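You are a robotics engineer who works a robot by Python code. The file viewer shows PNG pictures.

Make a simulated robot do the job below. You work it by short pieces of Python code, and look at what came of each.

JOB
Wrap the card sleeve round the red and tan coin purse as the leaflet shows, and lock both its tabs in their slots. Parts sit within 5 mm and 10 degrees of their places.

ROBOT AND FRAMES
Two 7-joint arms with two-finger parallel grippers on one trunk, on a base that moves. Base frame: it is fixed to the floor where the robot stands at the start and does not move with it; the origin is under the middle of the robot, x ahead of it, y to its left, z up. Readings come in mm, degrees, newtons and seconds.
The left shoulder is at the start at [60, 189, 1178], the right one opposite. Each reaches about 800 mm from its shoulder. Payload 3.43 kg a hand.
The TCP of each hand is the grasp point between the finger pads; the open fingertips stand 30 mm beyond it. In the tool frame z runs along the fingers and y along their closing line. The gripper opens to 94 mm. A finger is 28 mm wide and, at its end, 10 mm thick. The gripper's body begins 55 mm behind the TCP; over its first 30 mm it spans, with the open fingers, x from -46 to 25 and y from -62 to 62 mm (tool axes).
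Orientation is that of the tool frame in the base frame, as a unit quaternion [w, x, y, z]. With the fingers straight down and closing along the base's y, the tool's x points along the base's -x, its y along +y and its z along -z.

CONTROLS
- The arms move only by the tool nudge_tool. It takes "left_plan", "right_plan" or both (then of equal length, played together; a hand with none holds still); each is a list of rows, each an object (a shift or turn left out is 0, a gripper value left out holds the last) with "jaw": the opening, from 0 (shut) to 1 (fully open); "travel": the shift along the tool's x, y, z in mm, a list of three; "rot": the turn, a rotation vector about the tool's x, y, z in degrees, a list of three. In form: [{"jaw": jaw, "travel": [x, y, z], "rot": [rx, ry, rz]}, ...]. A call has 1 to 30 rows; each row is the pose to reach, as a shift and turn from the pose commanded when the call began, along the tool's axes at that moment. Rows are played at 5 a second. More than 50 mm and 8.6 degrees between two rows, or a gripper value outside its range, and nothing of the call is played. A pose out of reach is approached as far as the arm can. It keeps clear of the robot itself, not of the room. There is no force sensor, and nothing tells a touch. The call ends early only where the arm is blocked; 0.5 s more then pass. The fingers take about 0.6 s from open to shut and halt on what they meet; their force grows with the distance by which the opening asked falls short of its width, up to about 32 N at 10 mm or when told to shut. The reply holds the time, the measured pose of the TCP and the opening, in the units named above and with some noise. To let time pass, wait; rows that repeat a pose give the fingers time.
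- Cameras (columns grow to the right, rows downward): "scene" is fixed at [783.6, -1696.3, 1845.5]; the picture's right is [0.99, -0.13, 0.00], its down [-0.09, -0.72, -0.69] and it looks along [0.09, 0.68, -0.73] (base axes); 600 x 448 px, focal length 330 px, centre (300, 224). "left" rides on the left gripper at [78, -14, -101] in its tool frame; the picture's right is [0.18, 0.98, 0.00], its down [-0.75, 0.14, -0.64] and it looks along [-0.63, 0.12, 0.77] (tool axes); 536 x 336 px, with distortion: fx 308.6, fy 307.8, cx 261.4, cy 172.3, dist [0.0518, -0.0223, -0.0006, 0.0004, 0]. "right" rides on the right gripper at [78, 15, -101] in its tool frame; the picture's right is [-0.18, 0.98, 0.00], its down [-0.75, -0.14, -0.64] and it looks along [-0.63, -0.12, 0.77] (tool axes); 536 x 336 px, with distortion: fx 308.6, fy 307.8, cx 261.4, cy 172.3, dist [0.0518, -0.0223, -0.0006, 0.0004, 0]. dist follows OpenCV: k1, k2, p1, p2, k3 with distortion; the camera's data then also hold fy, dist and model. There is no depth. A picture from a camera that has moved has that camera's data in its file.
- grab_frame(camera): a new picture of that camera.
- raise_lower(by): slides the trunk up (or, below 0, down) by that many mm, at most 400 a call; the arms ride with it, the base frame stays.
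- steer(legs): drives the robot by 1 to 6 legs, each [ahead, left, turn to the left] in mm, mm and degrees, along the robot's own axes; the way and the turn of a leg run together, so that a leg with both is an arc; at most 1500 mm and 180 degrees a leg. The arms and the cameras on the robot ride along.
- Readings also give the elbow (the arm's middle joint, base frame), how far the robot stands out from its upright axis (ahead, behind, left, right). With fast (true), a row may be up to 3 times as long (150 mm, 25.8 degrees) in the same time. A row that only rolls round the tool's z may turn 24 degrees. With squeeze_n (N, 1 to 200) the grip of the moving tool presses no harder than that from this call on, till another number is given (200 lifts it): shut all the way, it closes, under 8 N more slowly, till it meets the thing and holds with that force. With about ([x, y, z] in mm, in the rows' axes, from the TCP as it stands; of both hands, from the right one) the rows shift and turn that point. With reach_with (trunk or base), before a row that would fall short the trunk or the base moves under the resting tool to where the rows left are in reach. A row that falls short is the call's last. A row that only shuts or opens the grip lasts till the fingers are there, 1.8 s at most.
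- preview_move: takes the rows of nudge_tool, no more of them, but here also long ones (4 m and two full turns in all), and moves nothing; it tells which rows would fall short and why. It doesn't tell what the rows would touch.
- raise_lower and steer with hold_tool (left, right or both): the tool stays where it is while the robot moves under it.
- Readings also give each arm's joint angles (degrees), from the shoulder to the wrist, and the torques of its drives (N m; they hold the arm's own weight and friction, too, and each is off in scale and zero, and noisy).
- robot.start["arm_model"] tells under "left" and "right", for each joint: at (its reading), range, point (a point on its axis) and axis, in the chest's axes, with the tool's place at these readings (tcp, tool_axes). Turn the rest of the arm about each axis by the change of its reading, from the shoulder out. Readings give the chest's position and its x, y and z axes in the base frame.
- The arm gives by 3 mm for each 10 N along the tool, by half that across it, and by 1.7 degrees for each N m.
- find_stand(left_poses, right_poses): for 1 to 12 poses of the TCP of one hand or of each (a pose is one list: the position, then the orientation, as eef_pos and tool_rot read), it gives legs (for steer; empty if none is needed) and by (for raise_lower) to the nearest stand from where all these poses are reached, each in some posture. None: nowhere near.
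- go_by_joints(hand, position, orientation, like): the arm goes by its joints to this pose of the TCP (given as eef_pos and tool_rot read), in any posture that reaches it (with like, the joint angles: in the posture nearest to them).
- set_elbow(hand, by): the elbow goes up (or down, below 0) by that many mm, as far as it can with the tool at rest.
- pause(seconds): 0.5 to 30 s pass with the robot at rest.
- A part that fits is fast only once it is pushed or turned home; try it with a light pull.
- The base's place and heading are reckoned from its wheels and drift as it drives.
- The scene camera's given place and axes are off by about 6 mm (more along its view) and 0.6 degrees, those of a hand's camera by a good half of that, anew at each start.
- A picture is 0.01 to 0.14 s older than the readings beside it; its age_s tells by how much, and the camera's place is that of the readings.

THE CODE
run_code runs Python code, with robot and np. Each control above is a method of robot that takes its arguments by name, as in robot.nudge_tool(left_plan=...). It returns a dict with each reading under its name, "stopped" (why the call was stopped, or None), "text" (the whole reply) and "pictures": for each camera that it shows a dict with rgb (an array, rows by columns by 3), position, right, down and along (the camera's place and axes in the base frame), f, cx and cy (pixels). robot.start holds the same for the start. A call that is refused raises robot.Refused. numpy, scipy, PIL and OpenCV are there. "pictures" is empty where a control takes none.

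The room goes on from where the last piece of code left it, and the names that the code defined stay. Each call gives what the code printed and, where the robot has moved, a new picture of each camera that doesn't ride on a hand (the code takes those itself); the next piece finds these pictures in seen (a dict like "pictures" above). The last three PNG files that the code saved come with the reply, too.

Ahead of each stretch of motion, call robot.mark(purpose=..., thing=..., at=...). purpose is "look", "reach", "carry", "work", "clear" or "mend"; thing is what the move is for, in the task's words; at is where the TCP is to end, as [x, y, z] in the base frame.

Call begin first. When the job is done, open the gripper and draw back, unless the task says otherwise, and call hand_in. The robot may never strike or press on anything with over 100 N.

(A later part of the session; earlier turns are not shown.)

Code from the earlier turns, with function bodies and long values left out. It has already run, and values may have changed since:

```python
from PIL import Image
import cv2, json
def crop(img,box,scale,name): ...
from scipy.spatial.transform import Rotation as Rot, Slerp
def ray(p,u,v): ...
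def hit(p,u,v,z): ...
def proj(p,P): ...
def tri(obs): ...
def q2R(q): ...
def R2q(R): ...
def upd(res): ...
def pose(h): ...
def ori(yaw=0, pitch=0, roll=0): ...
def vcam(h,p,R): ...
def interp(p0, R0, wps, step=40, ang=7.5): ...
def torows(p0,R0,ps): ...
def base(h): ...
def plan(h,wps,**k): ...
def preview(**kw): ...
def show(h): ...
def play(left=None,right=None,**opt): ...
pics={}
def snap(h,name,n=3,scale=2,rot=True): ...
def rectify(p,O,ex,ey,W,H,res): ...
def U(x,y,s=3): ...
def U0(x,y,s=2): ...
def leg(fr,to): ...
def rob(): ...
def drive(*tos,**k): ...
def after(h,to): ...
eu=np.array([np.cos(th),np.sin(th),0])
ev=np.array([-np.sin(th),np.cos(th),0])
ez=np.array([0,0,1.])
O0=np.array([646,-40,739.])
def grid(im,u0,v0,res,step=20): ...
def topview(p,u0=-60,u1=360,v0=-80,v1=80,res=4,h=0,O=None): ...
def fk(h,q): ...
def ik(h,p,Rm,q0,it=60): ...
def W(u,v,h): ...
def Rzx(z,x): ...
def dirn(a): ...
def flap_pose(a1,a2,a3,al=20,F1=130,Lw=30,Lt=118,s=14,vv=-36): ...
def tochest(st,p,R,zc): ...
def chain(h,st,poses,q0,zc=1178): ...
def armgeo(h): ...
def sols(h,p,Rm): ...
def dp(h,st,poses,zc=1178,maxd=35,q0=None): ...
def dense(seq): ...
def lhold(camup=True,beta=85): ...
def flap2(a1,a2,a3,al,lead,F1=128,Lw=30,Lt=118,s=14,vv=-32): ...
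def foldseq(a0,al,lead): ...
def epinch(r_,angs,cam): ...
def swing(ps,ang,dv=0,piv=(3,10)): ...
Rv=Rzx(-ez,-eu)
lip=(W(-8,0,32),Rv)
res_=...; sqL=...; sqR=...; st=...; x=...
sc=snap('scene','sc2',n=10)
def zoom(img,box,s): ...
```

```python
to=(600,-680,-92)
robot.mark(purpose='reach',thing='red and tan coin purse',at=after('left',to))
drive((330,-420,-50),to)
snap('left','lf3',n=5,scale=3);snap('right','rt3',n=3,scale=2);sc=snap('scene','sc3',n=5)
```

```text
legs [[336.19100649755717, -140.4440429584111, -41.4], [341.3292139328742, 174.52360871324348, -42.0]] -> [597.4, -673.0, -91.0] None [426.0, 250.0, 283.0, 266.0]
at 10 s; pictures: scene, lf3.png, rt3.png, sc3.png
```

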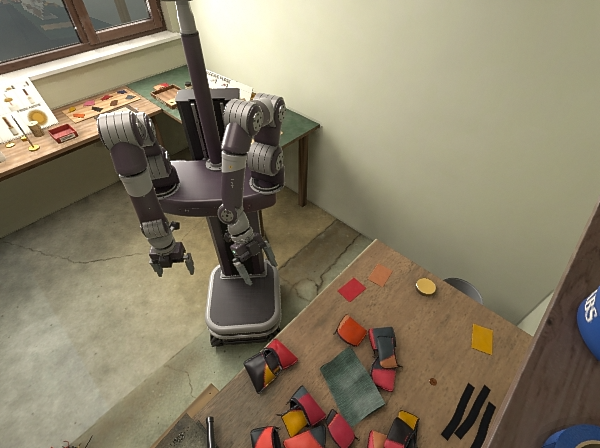

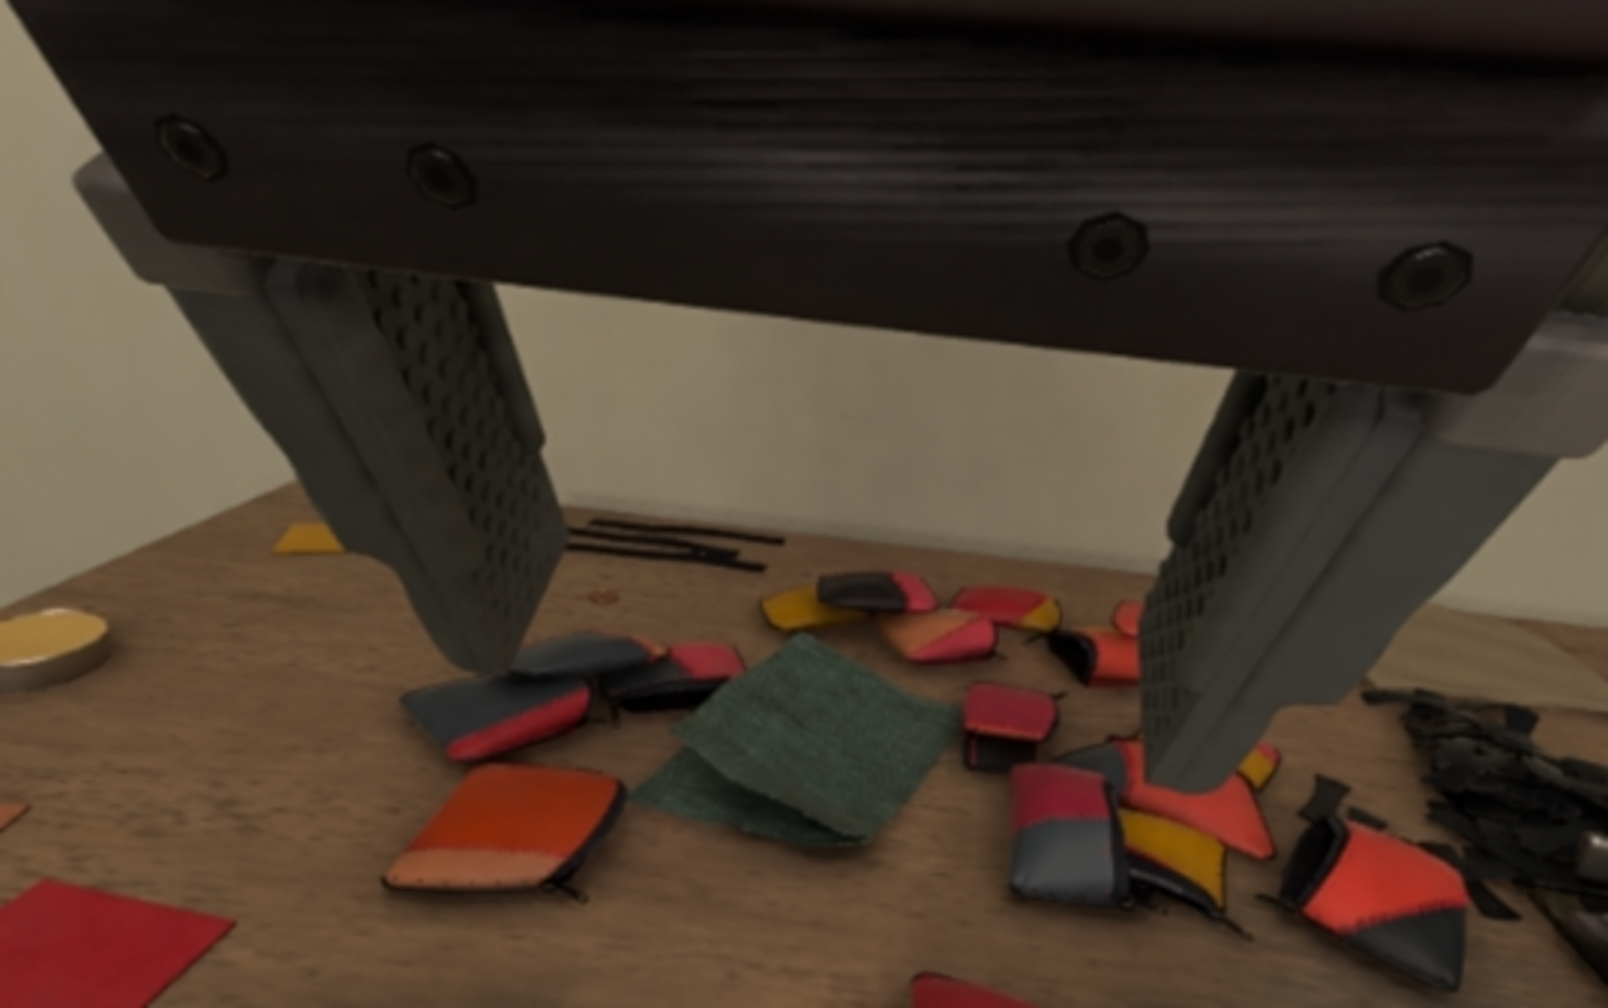

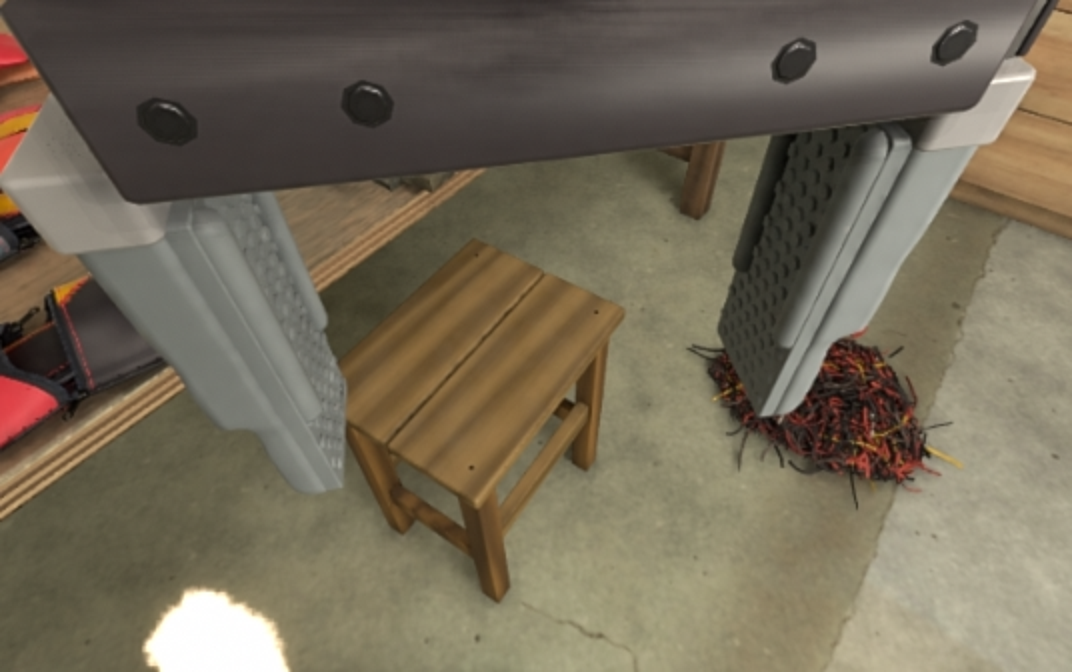

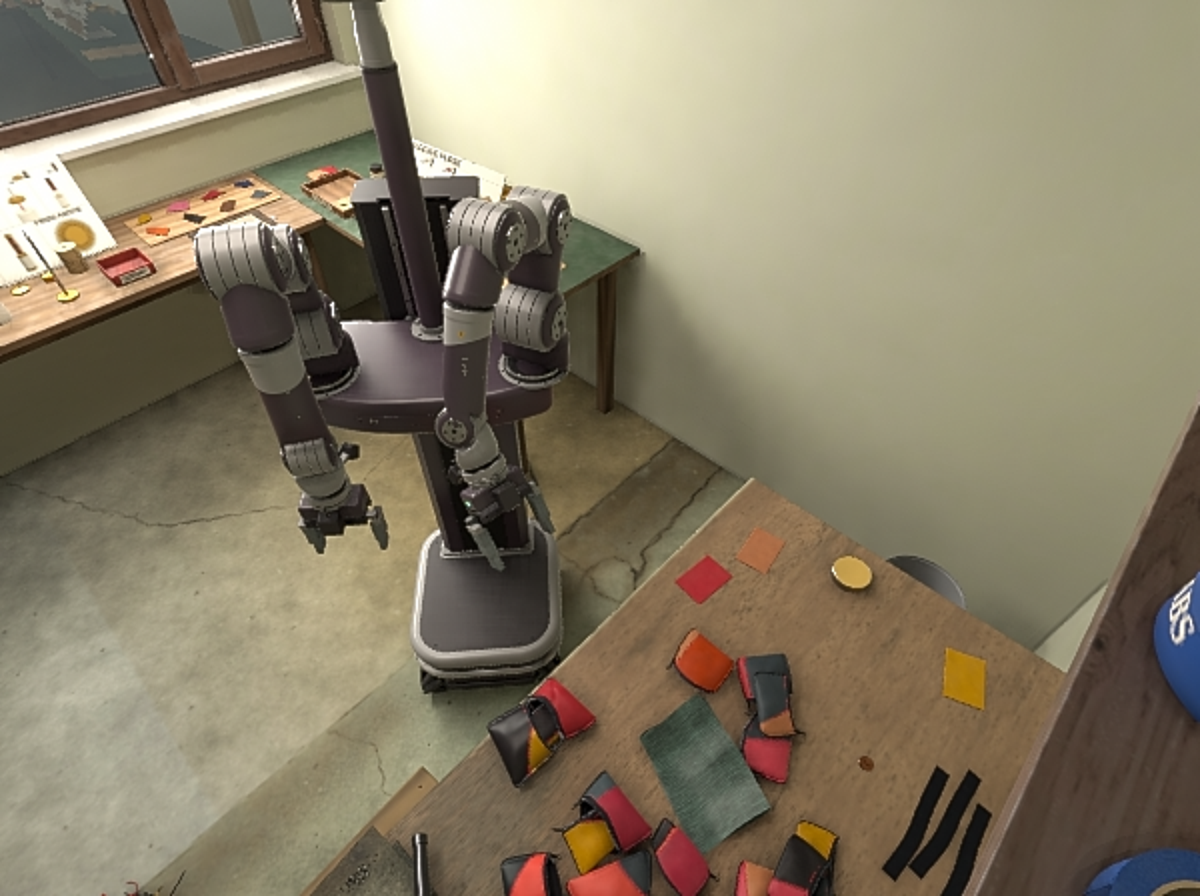

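```python
sc=snap('scene','sc3',n=16)
Image.fromarray(zoom(sc['rgb'],(135,65,200,115),20)).save('a.png')
Image.fromarray(zoom(pics['lf3']['rgb'][::-1,::-1].copy(),(110,180,480,336),4)).save('b.png')
print(hit(sc,162,86,750),hit(sc,154,87,750),hit(sc,169,85,750))
```

```text
[ 68.1 880.4 750. ] [ 11.2 870.6 750. ] [118.  891.3 750. ]
at 10 s; pictures: sc3.png, a.png, b.png
```

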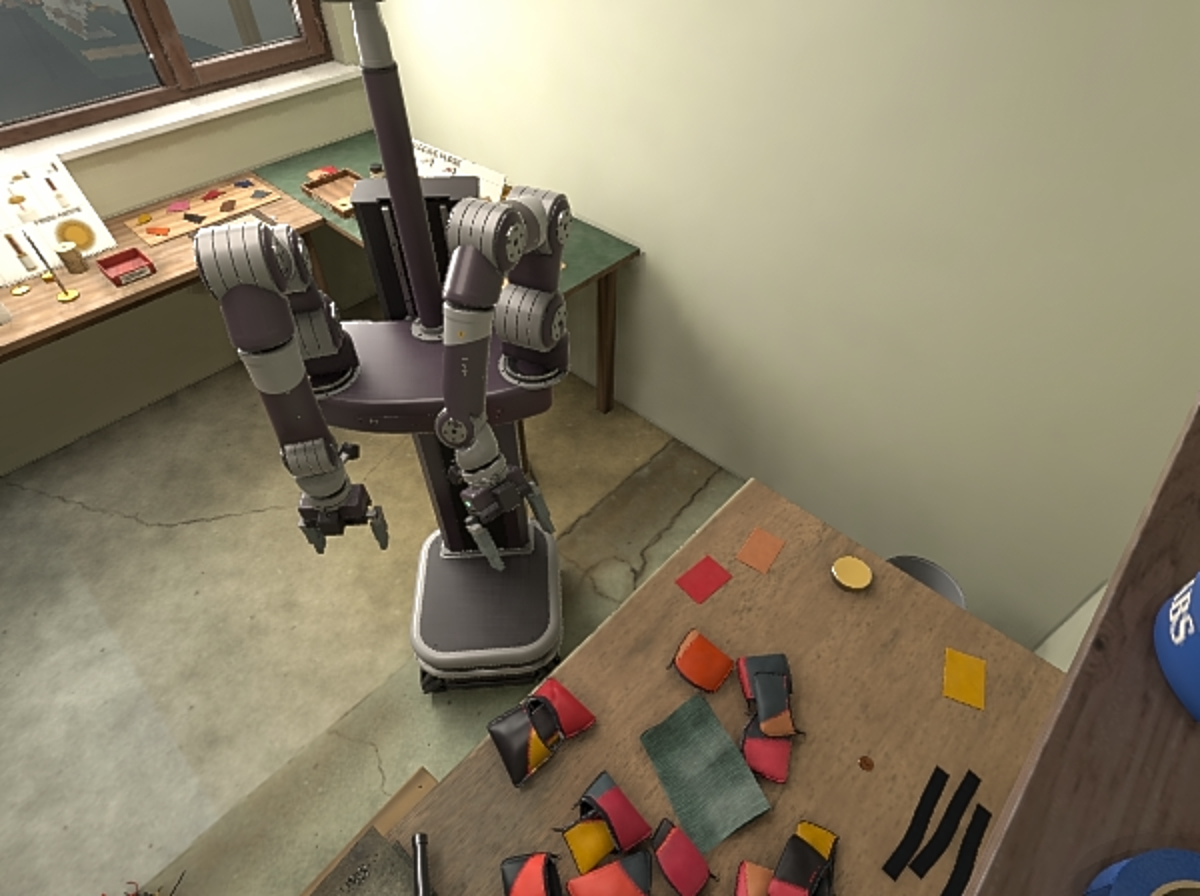

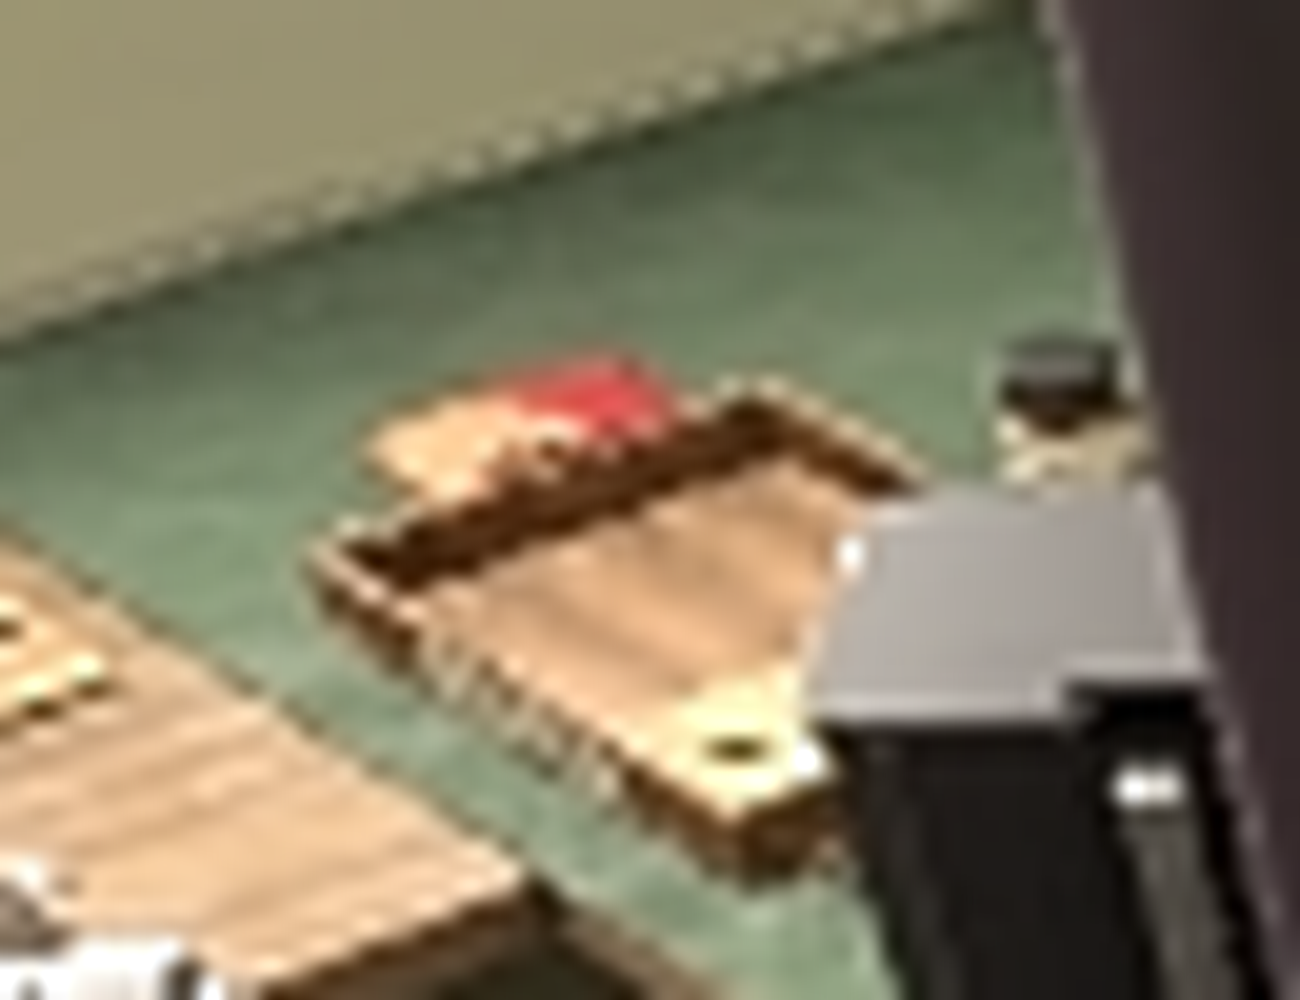

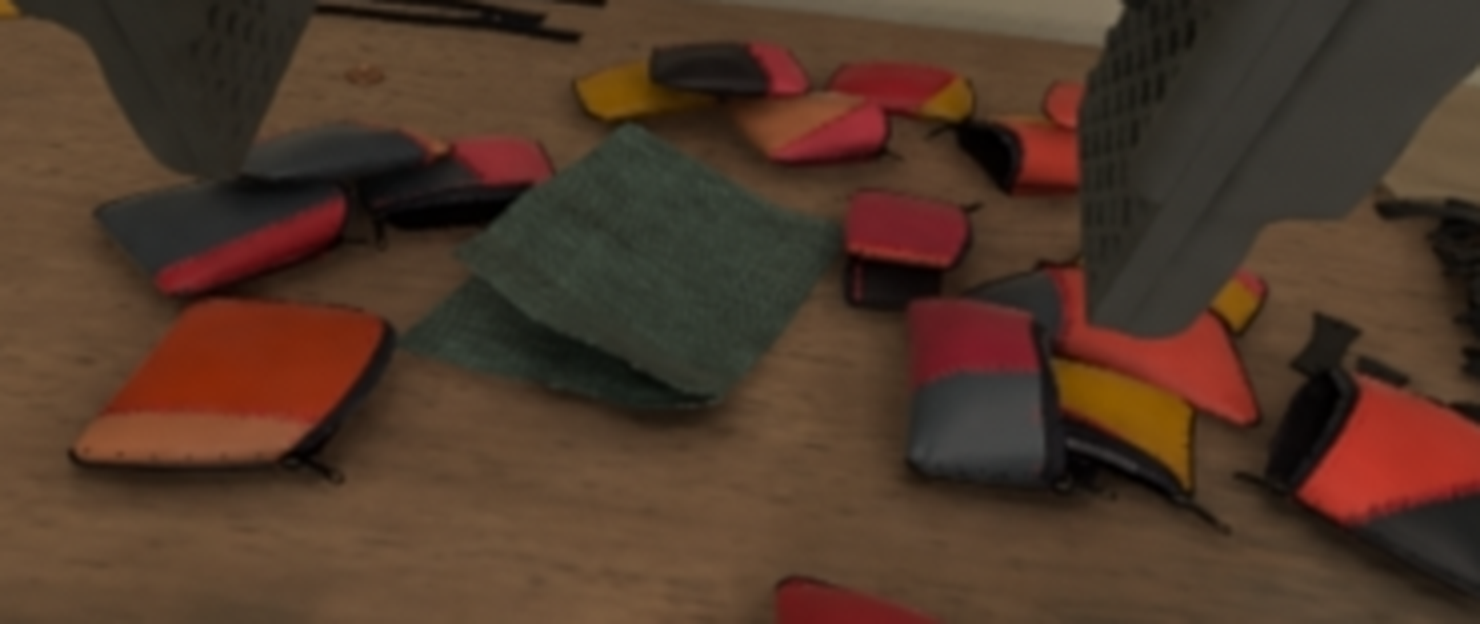

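```python
def UV(P): d=np.array(P)-O0;return np.array([d@eu,d@ev,d[2]])
s2=pics['sc2'];s3=pics['sc3']
for nm,(x,y,z) in dict(leg1=(174.5,189,0),leg2=(152.5,170,0),wc=(162,110,760),wc2=(162,110,780),we=(0,174,760),we2=(0,174,780),traya=(150.5,93,770),trayb=(173,84,770),base_wl=(133,270,0),base_wr=(196,272,0)).items(): print(nm,hit(s2,x,y,z),UV(hit(s2,x,y,z)))
print('base now',hit(s3,211,346,0),hit(s3,280,340,30),rob())
def bigview(p,h): return grid(rectify(p,O0+eu*-700+ev*1400+ez*h,eu,-ev,1300,1100,0.7),-700,1400,0.7,step=100)
Image.fromarray(np.hstack([bigview(s3,0),bigview(s2,-739)])).save('a.png')
st=(*W(-235,515,0)[:2],40)
for zc in(1120,1178,1230): print(zc,dp('left',st,[(W(143,1077,h),ori(220)) for h in(180,120,70,30)],zc))
```

```text
leg1 [ -3.9 574.2   0. ] [-107.7  887.7 -739. ]
leg2 [-236.8  870.7   -0. ] [ -97.5 1264.6 -739. ]
wc [131.6 480.6 760. ] [-63.2 729.1  21. ]
wc2 [143.6 440.5 780. ] [-79.6 690.6  41. ]
we [-609.3 -118.2  760. ] [-1015.8   741.7    21. ]
we2 [-583.7 -147.2  780. ] [-1014.6   703.     41. ]
traya [ 17.  726.8 770. ] [  5.9 991.8  31. ]
trayb [157.3 857.8 770. ] [ 197.5 1002.9   31. ]
base_wl [-174.2 -251.9    0. ] [-766.4  360.9 -739. ]
base_wr [ 252.1 -323.8    0. ] [-484.3   33.2 -739. ]
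base now [ 380.9 -855.     0. ] [ 774.6 -883.8   30. ] [597.4, -673.0, -91.0]
1120 (np.float64(7.978028008021447), array([[ 48.9,  47.6,  10.1,  75.3,  -0. ,  47. , 131.1],
       [ 48.9,  53.9,  12.6,  72.4,  -0. ,  41. , 131.1],
       [ 48.9,  58.2,  18.8,  64.9,   0. ,  38. , 131.1],
       [ 48.9,  66.4,  14.3,  64.4,  -0. ,  35. , 131.1]]))
1178 (np.float64(13.970490528378427), array([[ 48.9,  54.3,  11.3,  73.4,  -0. ,  41. , 131.1],
       [ 48.9,  58.3,  21.5,  62.2,   0. ,  38. , 131.1],
       [ 48.9,  67.7,  18.1,  59.2,  -0. ,  35. , 131.1],
       [ 48.9,  73.6,  21.1,  50.3,  -0. ,  35. , 131.1]]))
1230 (np.float64(16.96955213488198), array([[ 48.9,  58.2,  18.8,  64.9,   0. ,  38. , 131.1],
       [ 48.9,  67.9,  18.5,  58.6,  -0. ,  35. , 131.1],
       [ 48.9,  76. ,  20.7,  48.3,  -0. ,  35. , 131.1],
       [ 48.9,  86.5,  14.5,  44. ,  -0. ,  35. , 131.1]]))
at 10 s; pictures: a.png
```

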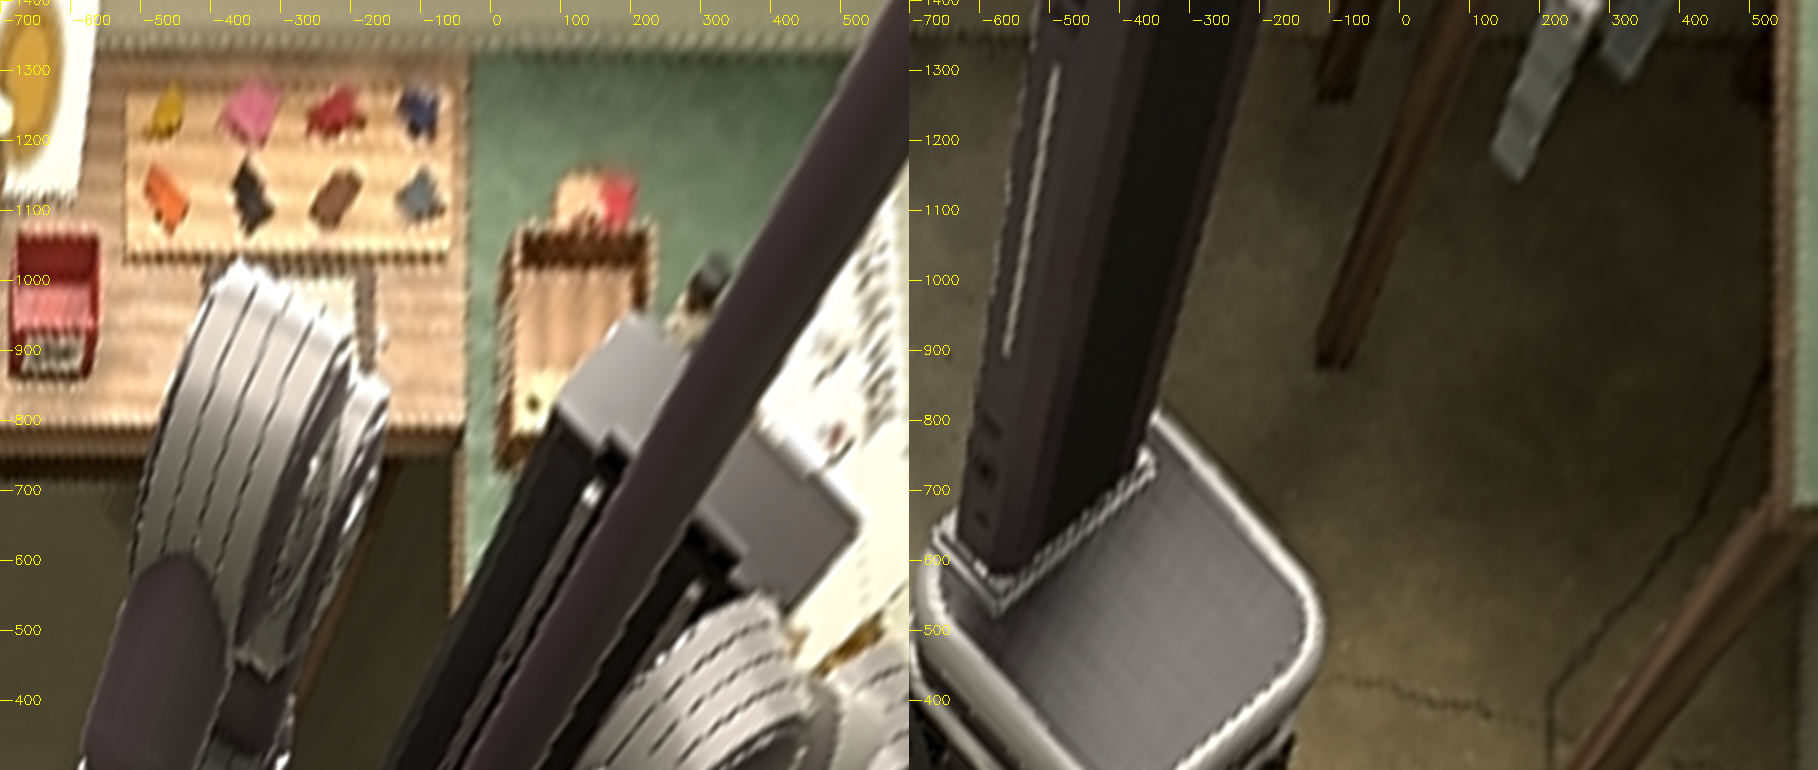

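```python
def ST(u,v,h): return (*W(u,v,0)[:2].tolist(),h)
to=ST(-255,535,40)
robot.mark(purpose='reach',thing='red and tan coin purse',at=after('left',to))
drive(ST(-540,-80,-20),ST(-450,330,40),to)
snap('left','lf4',n=5,scale=3);snap('right','rt4',n=3,scale=2);sc=snap('scene','sc4',n=5)
show('left');show('right')
```

```text
legs [[-390.0114088264992, -140.775092225218, 71.0], [-130.85908123056524, 419.6436852600041, 59.99999999999999], [196.07069957368924, 203.97617696359566, 0.0]] -> [130.3, 197.8, 38.6] None [426.0, 260.0, 283.0, 266.0]
left [327.3 544.  976. ] z [ 12.8  53.  -83.8] y [-97.   24.2   0.4] w 93.8 q [-26.3, -17.7, 76.5, 97.9, -76.9, 30.4, 134.8]
right [467.  295.8 943.6] z [  -0.1   -0.3 -100. ] y [-61.8  78.6  -0.1] w 94.1 q [-12.0, 18.0, 30.2, 122.3, -0.1, 9.5, 12.0]
at 18 s; pictures: scene, lf4.png, rt4.png, sc4.png
```

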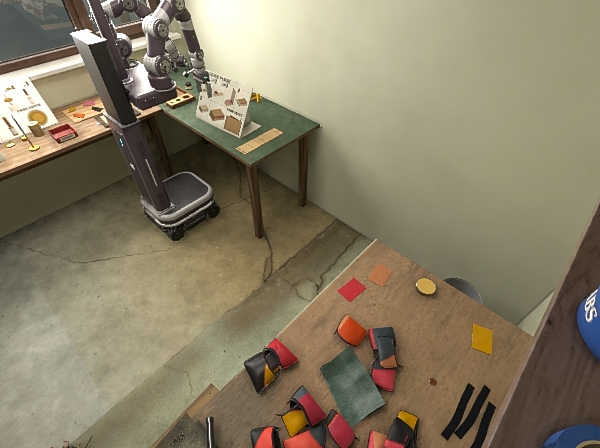

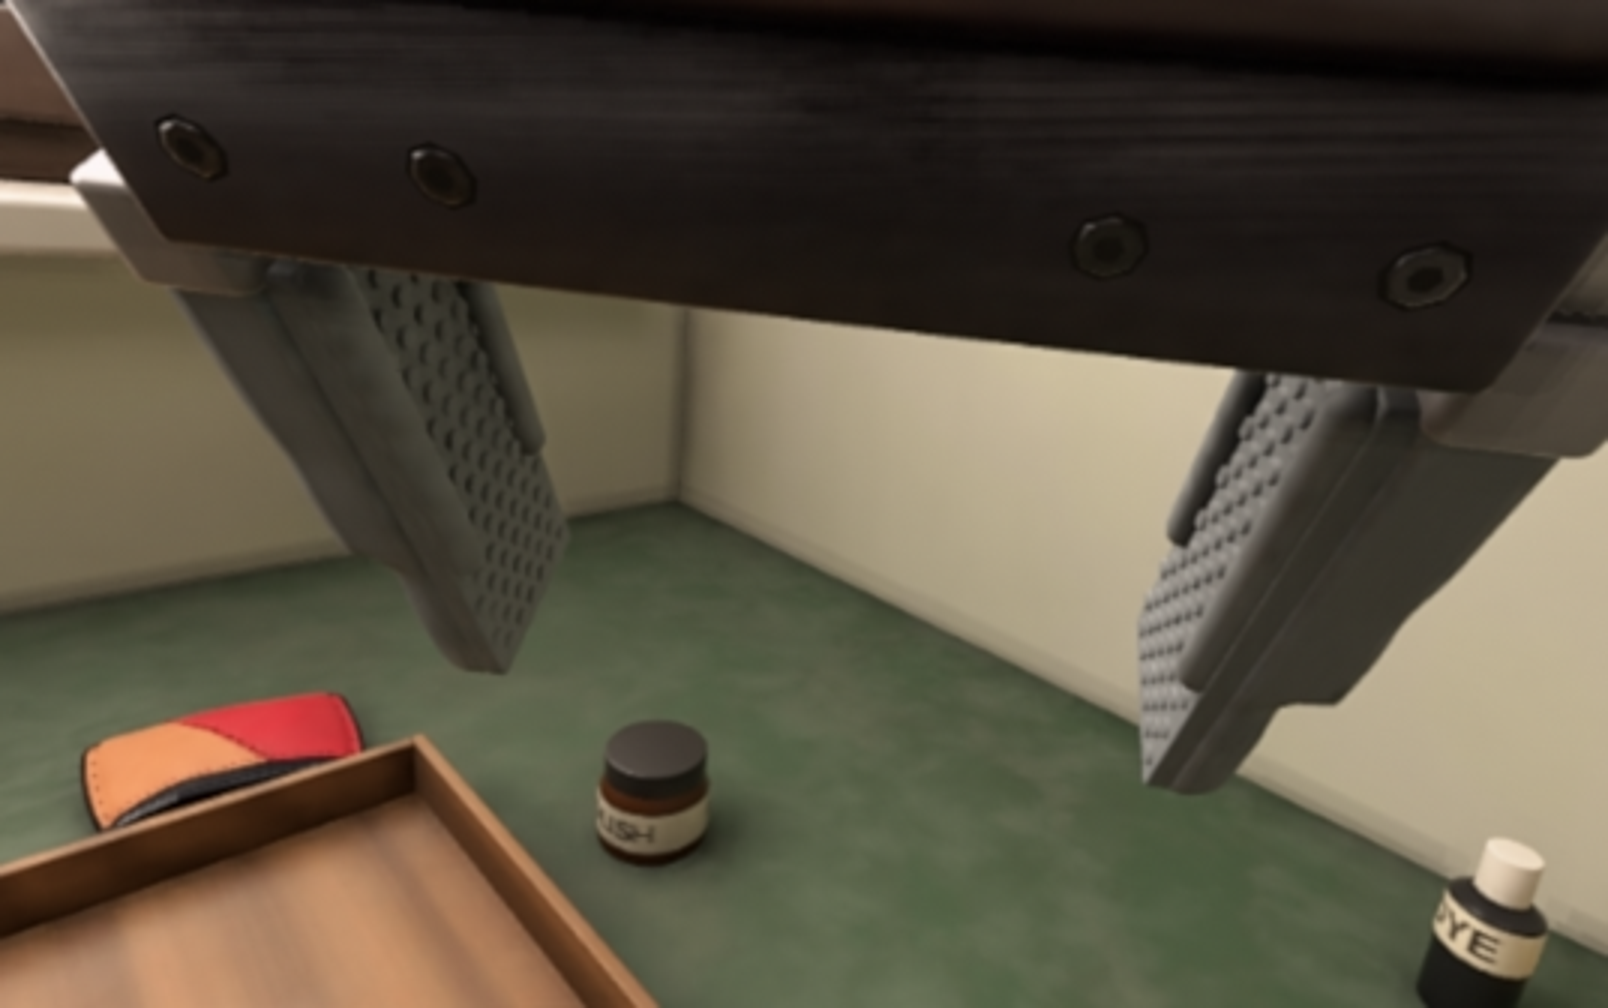

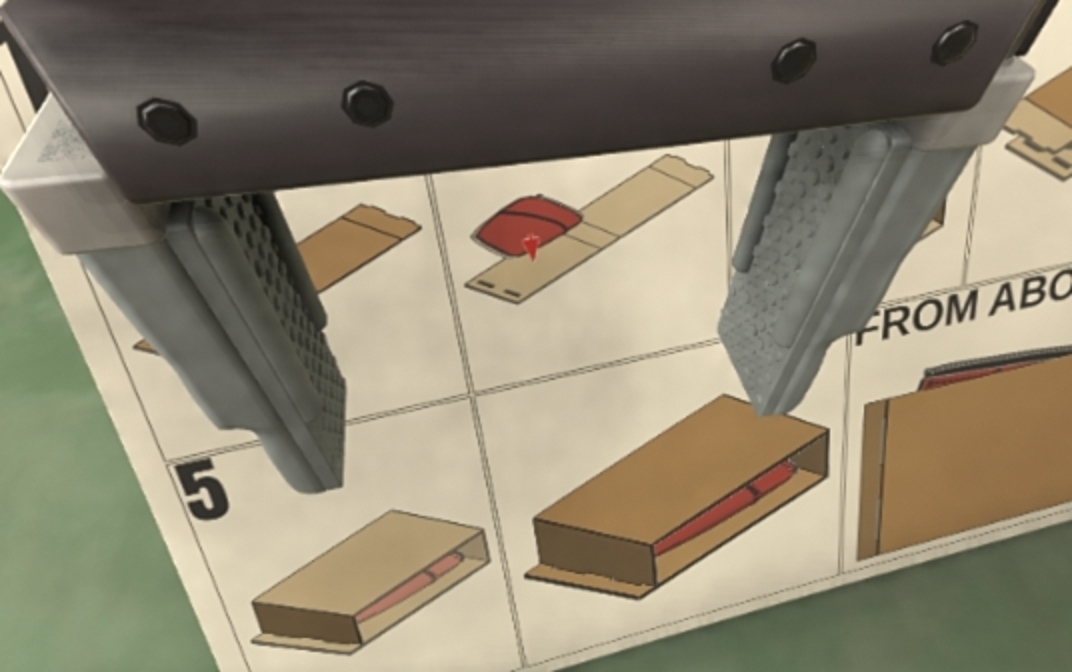

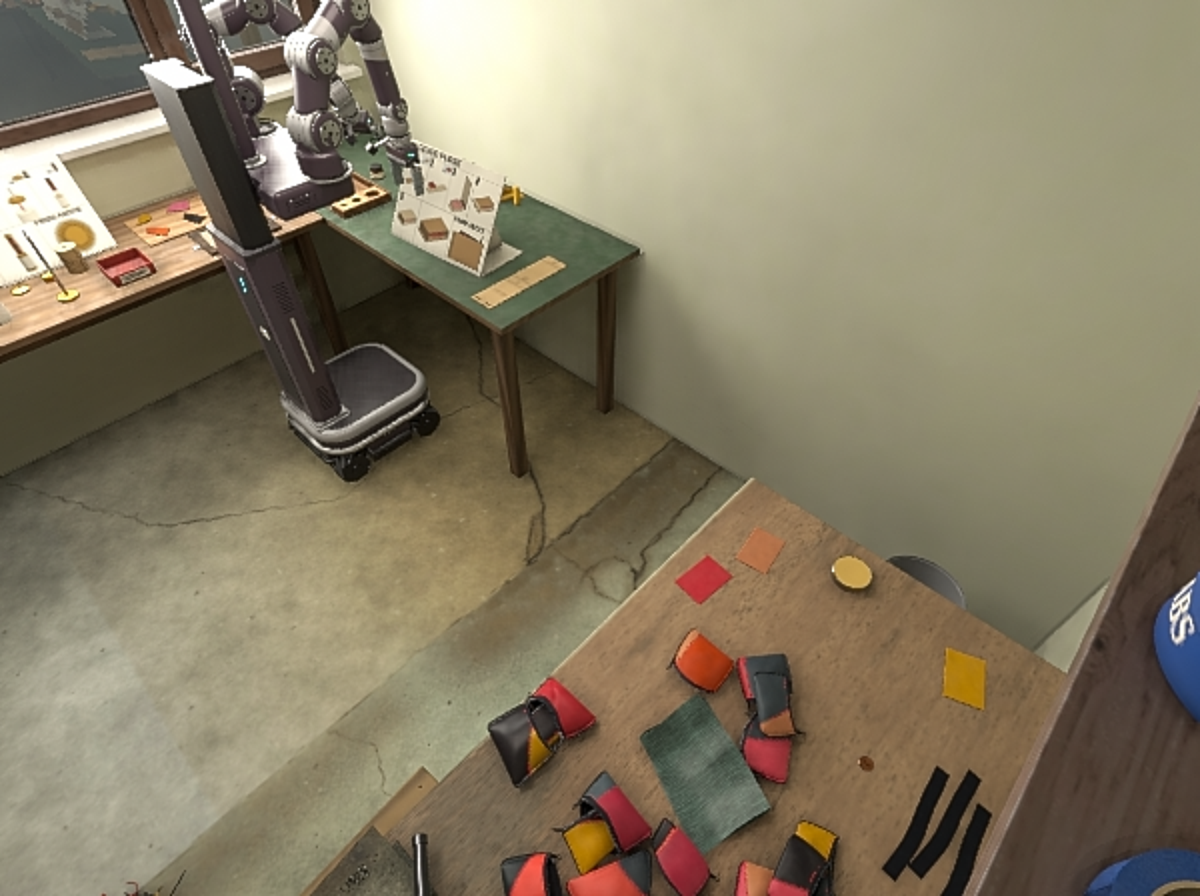

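```python
p=pics['lf4']
cs=[hit(p,*U(*x),745) for x in[(85,750),(342,693),(363,750),(102,835)]]
for c in cs: print(c,UV(c))
Image.fromarray(grid(rectify(p,W(-20,1200,6),eu,-ev,340,260,4),-20,1200,4)).save('a.png')
cen=np.mean(cs,0);cen[2]=739
tgt=cen+eu*40-ev*8+ez*125
ps=plan('left',[(tgt,ori(220),None)],ang=8.2);print(len(ps));preview(left=ps)
```

```text
[ 39.1 823.7 745. ] [  84.8 1052.2    6. ]
[126.5 879.  745. ] [ 187.3 1038.9    6. ]
[155.2 828.6 745. ] [177.2 981.8   6. ]
[ 79.9 766.6 745. ] [ 79.7 982.2   6. ]
18
every row is in reach
at 18 s; pictures: scene, a.png
```

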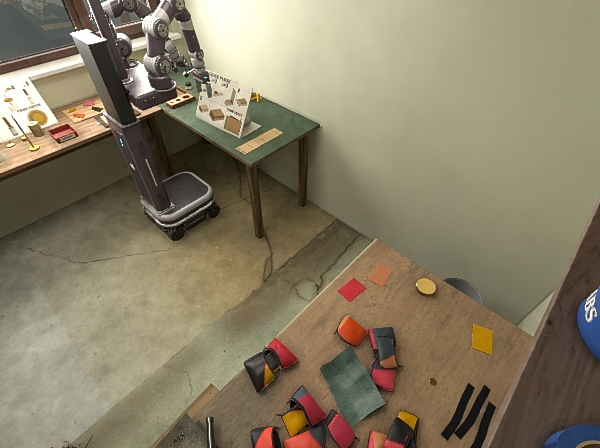

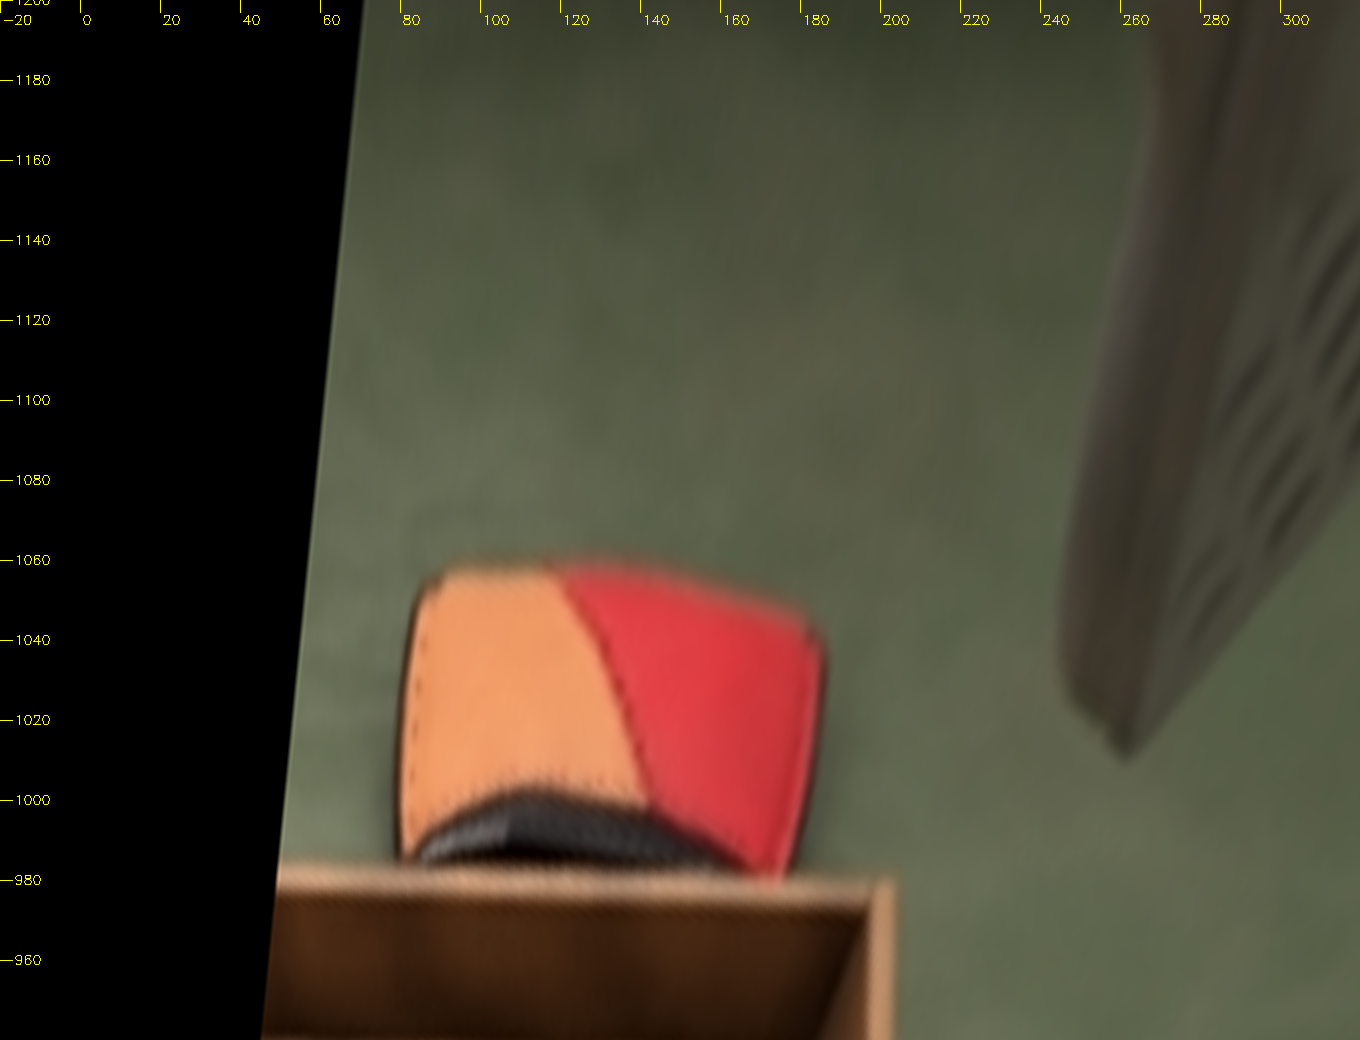

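```python
robot.mark(purpose='reach',thing='red and tan coin purse',at=tgt.tolist())
play(left=ps)
p=snap('left','p1',n=5,scale=3)
Image.fromarray(grid(rectify(p,W(20,1120,6),eu,-ev,240,220,5),20,1120,5)).save('a.png')
```

```text
left [137.9 846.  864.4] z [  -0.2   -0.1 -100. ] y [ 64.5 -76.5  -0.1] w 93.8 q [42.3, 47.4, 37.7, 58.9, -0.1, 35.9, 139.7]
   err [1.8 2.1 0.4] [-0.   0.1  0.1]
at 22 s; pictures: scene, p1.png, a.png
```

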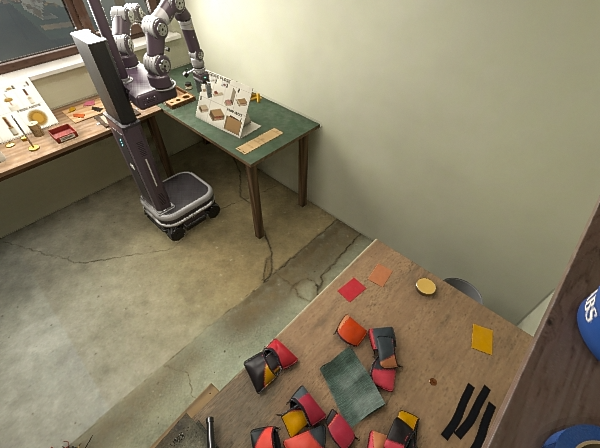

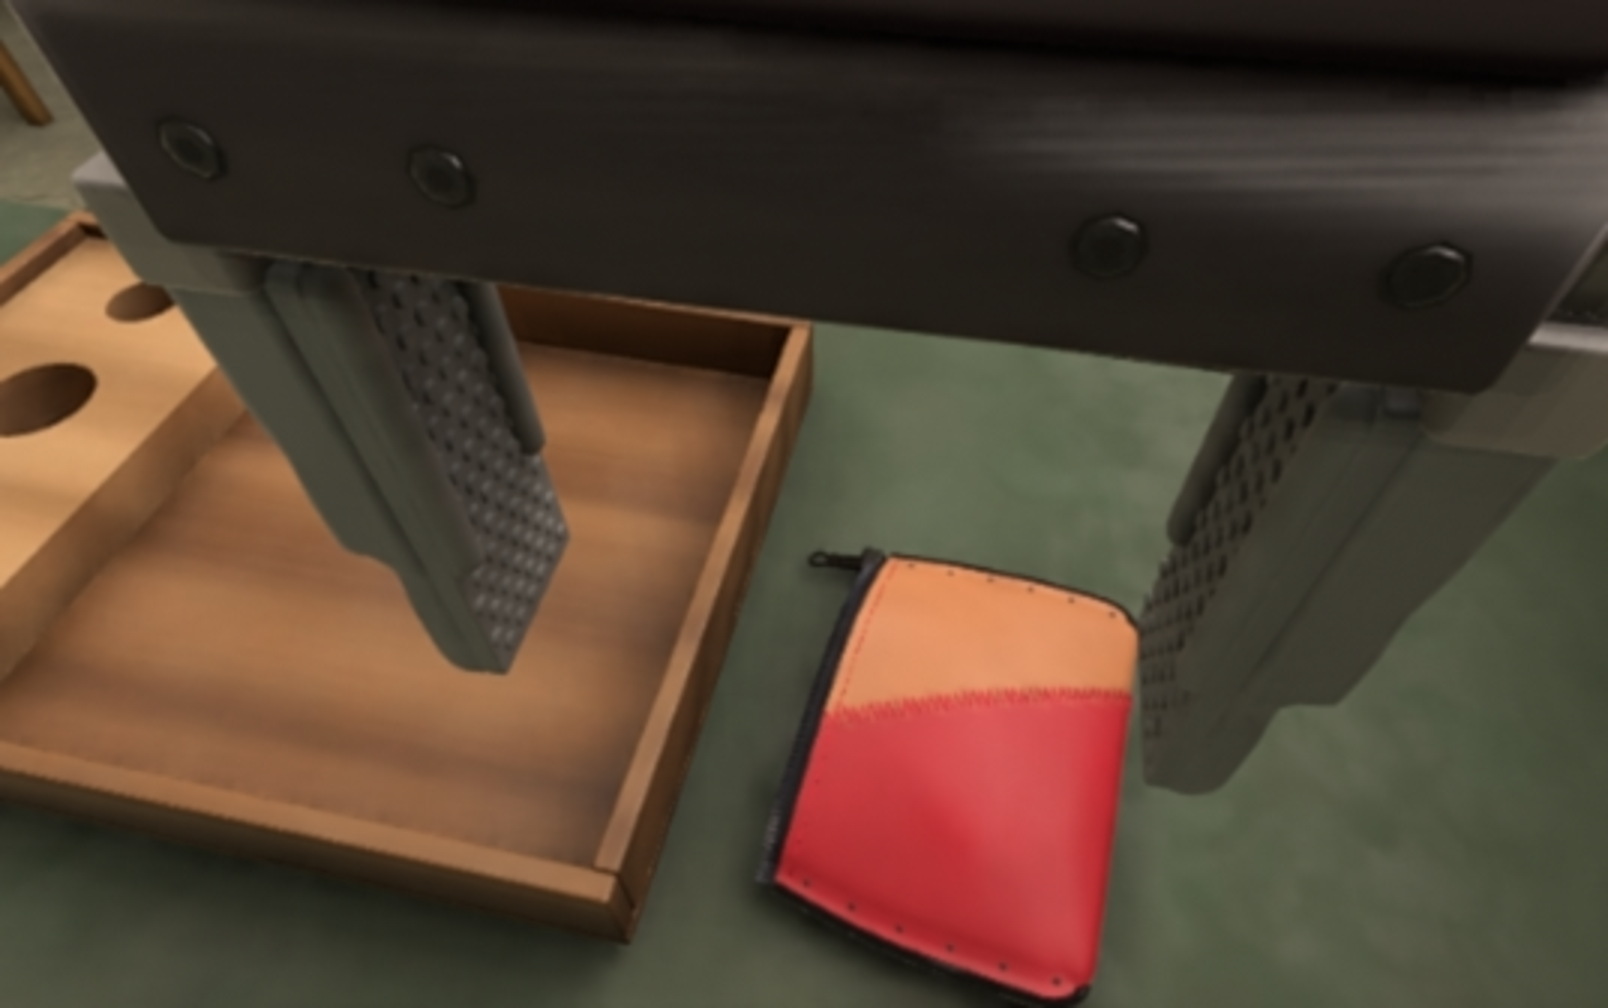

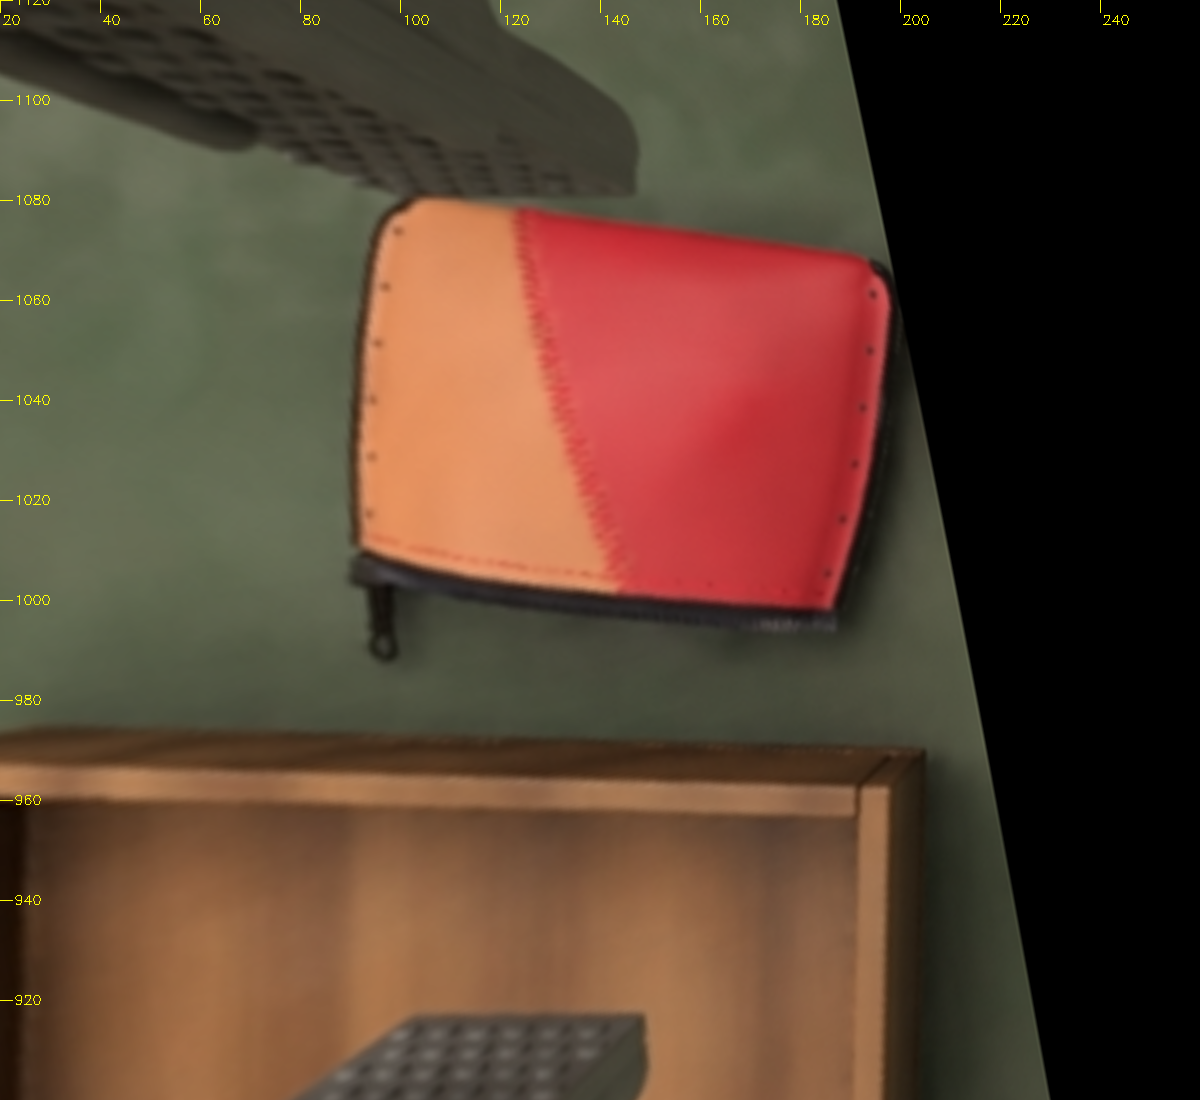

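```python
def zoomc(p,cx,cy,w,h,s):
    im=p['rgb'][::-1,::-1].copy();x0=int(cx-w/2);y0=int(cy-h/2)
    z=zoom(im,(x0,y0,x0+w,y0+h),s).copy()
    for x in range((x0//10+1)*10,x0+w,10):
        X=int((x-x0+0.5)*s);cv2.line(z,(X,0),(X,10),(255,255,0),1);cv2.putText(z,str(x),(X+2,22),0,0.4,(255,255,0),1)
    for y in range((y0//10+1)*10,y0+h,10):
        Y=int((y-y0+0.5)*s);cv2.line(z,(0,Y),(10,Y),(255,255,0),1);cv2.putText(z,str(y),(12,Y+4),0,0.4,(255,255,0),1)
    return z
def Ur(x,y): return (535-x,335-y)
a,b=pics['lf4'],pics['p1']
for nm,x,y in [('seam zip',(272,760),(828,714)),('seam bot',(181,718),(1132,694)),('red corner',(343,696),(1080,998)),('tan corner',(84,752),(1134,618)),('tray top',(421,735),(609,903))]:
    X,er=tri([(a,*U(*x)),(b,*U(*y))]);print(nm,UV(X),X[2],er)
Image.fromarray(zoomc(a,85,260,150,90,10)).save('a.png')
Image.fromarray(zoomc(b,290,255,200,162,7)).save('b.png')
```

```text
seam zip [ 143.8 1002.     3.7] 742.661429263258 [0.9129434884198068, 0.9129434884198071]
seam bot [ 122.2 1078.7   -2.7] 736.27194305097 [3.9129317811942497, 3.9129317811942568]
red corner [ 194.6 1068.5  -11.9] 727.1179641026804 [2.5000828518520852, 2.500082851852131]
tan corner [  87.  1084.5  -12.9] 726.1144273560451 [0.42450605093408195, 0.4245060509340815]
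tray top [198.8 965.7  14.1] 753.0806765423292 [1.053559392159439, 1.053559392159439]
at 22 s; pictures: a.png, b.png
```

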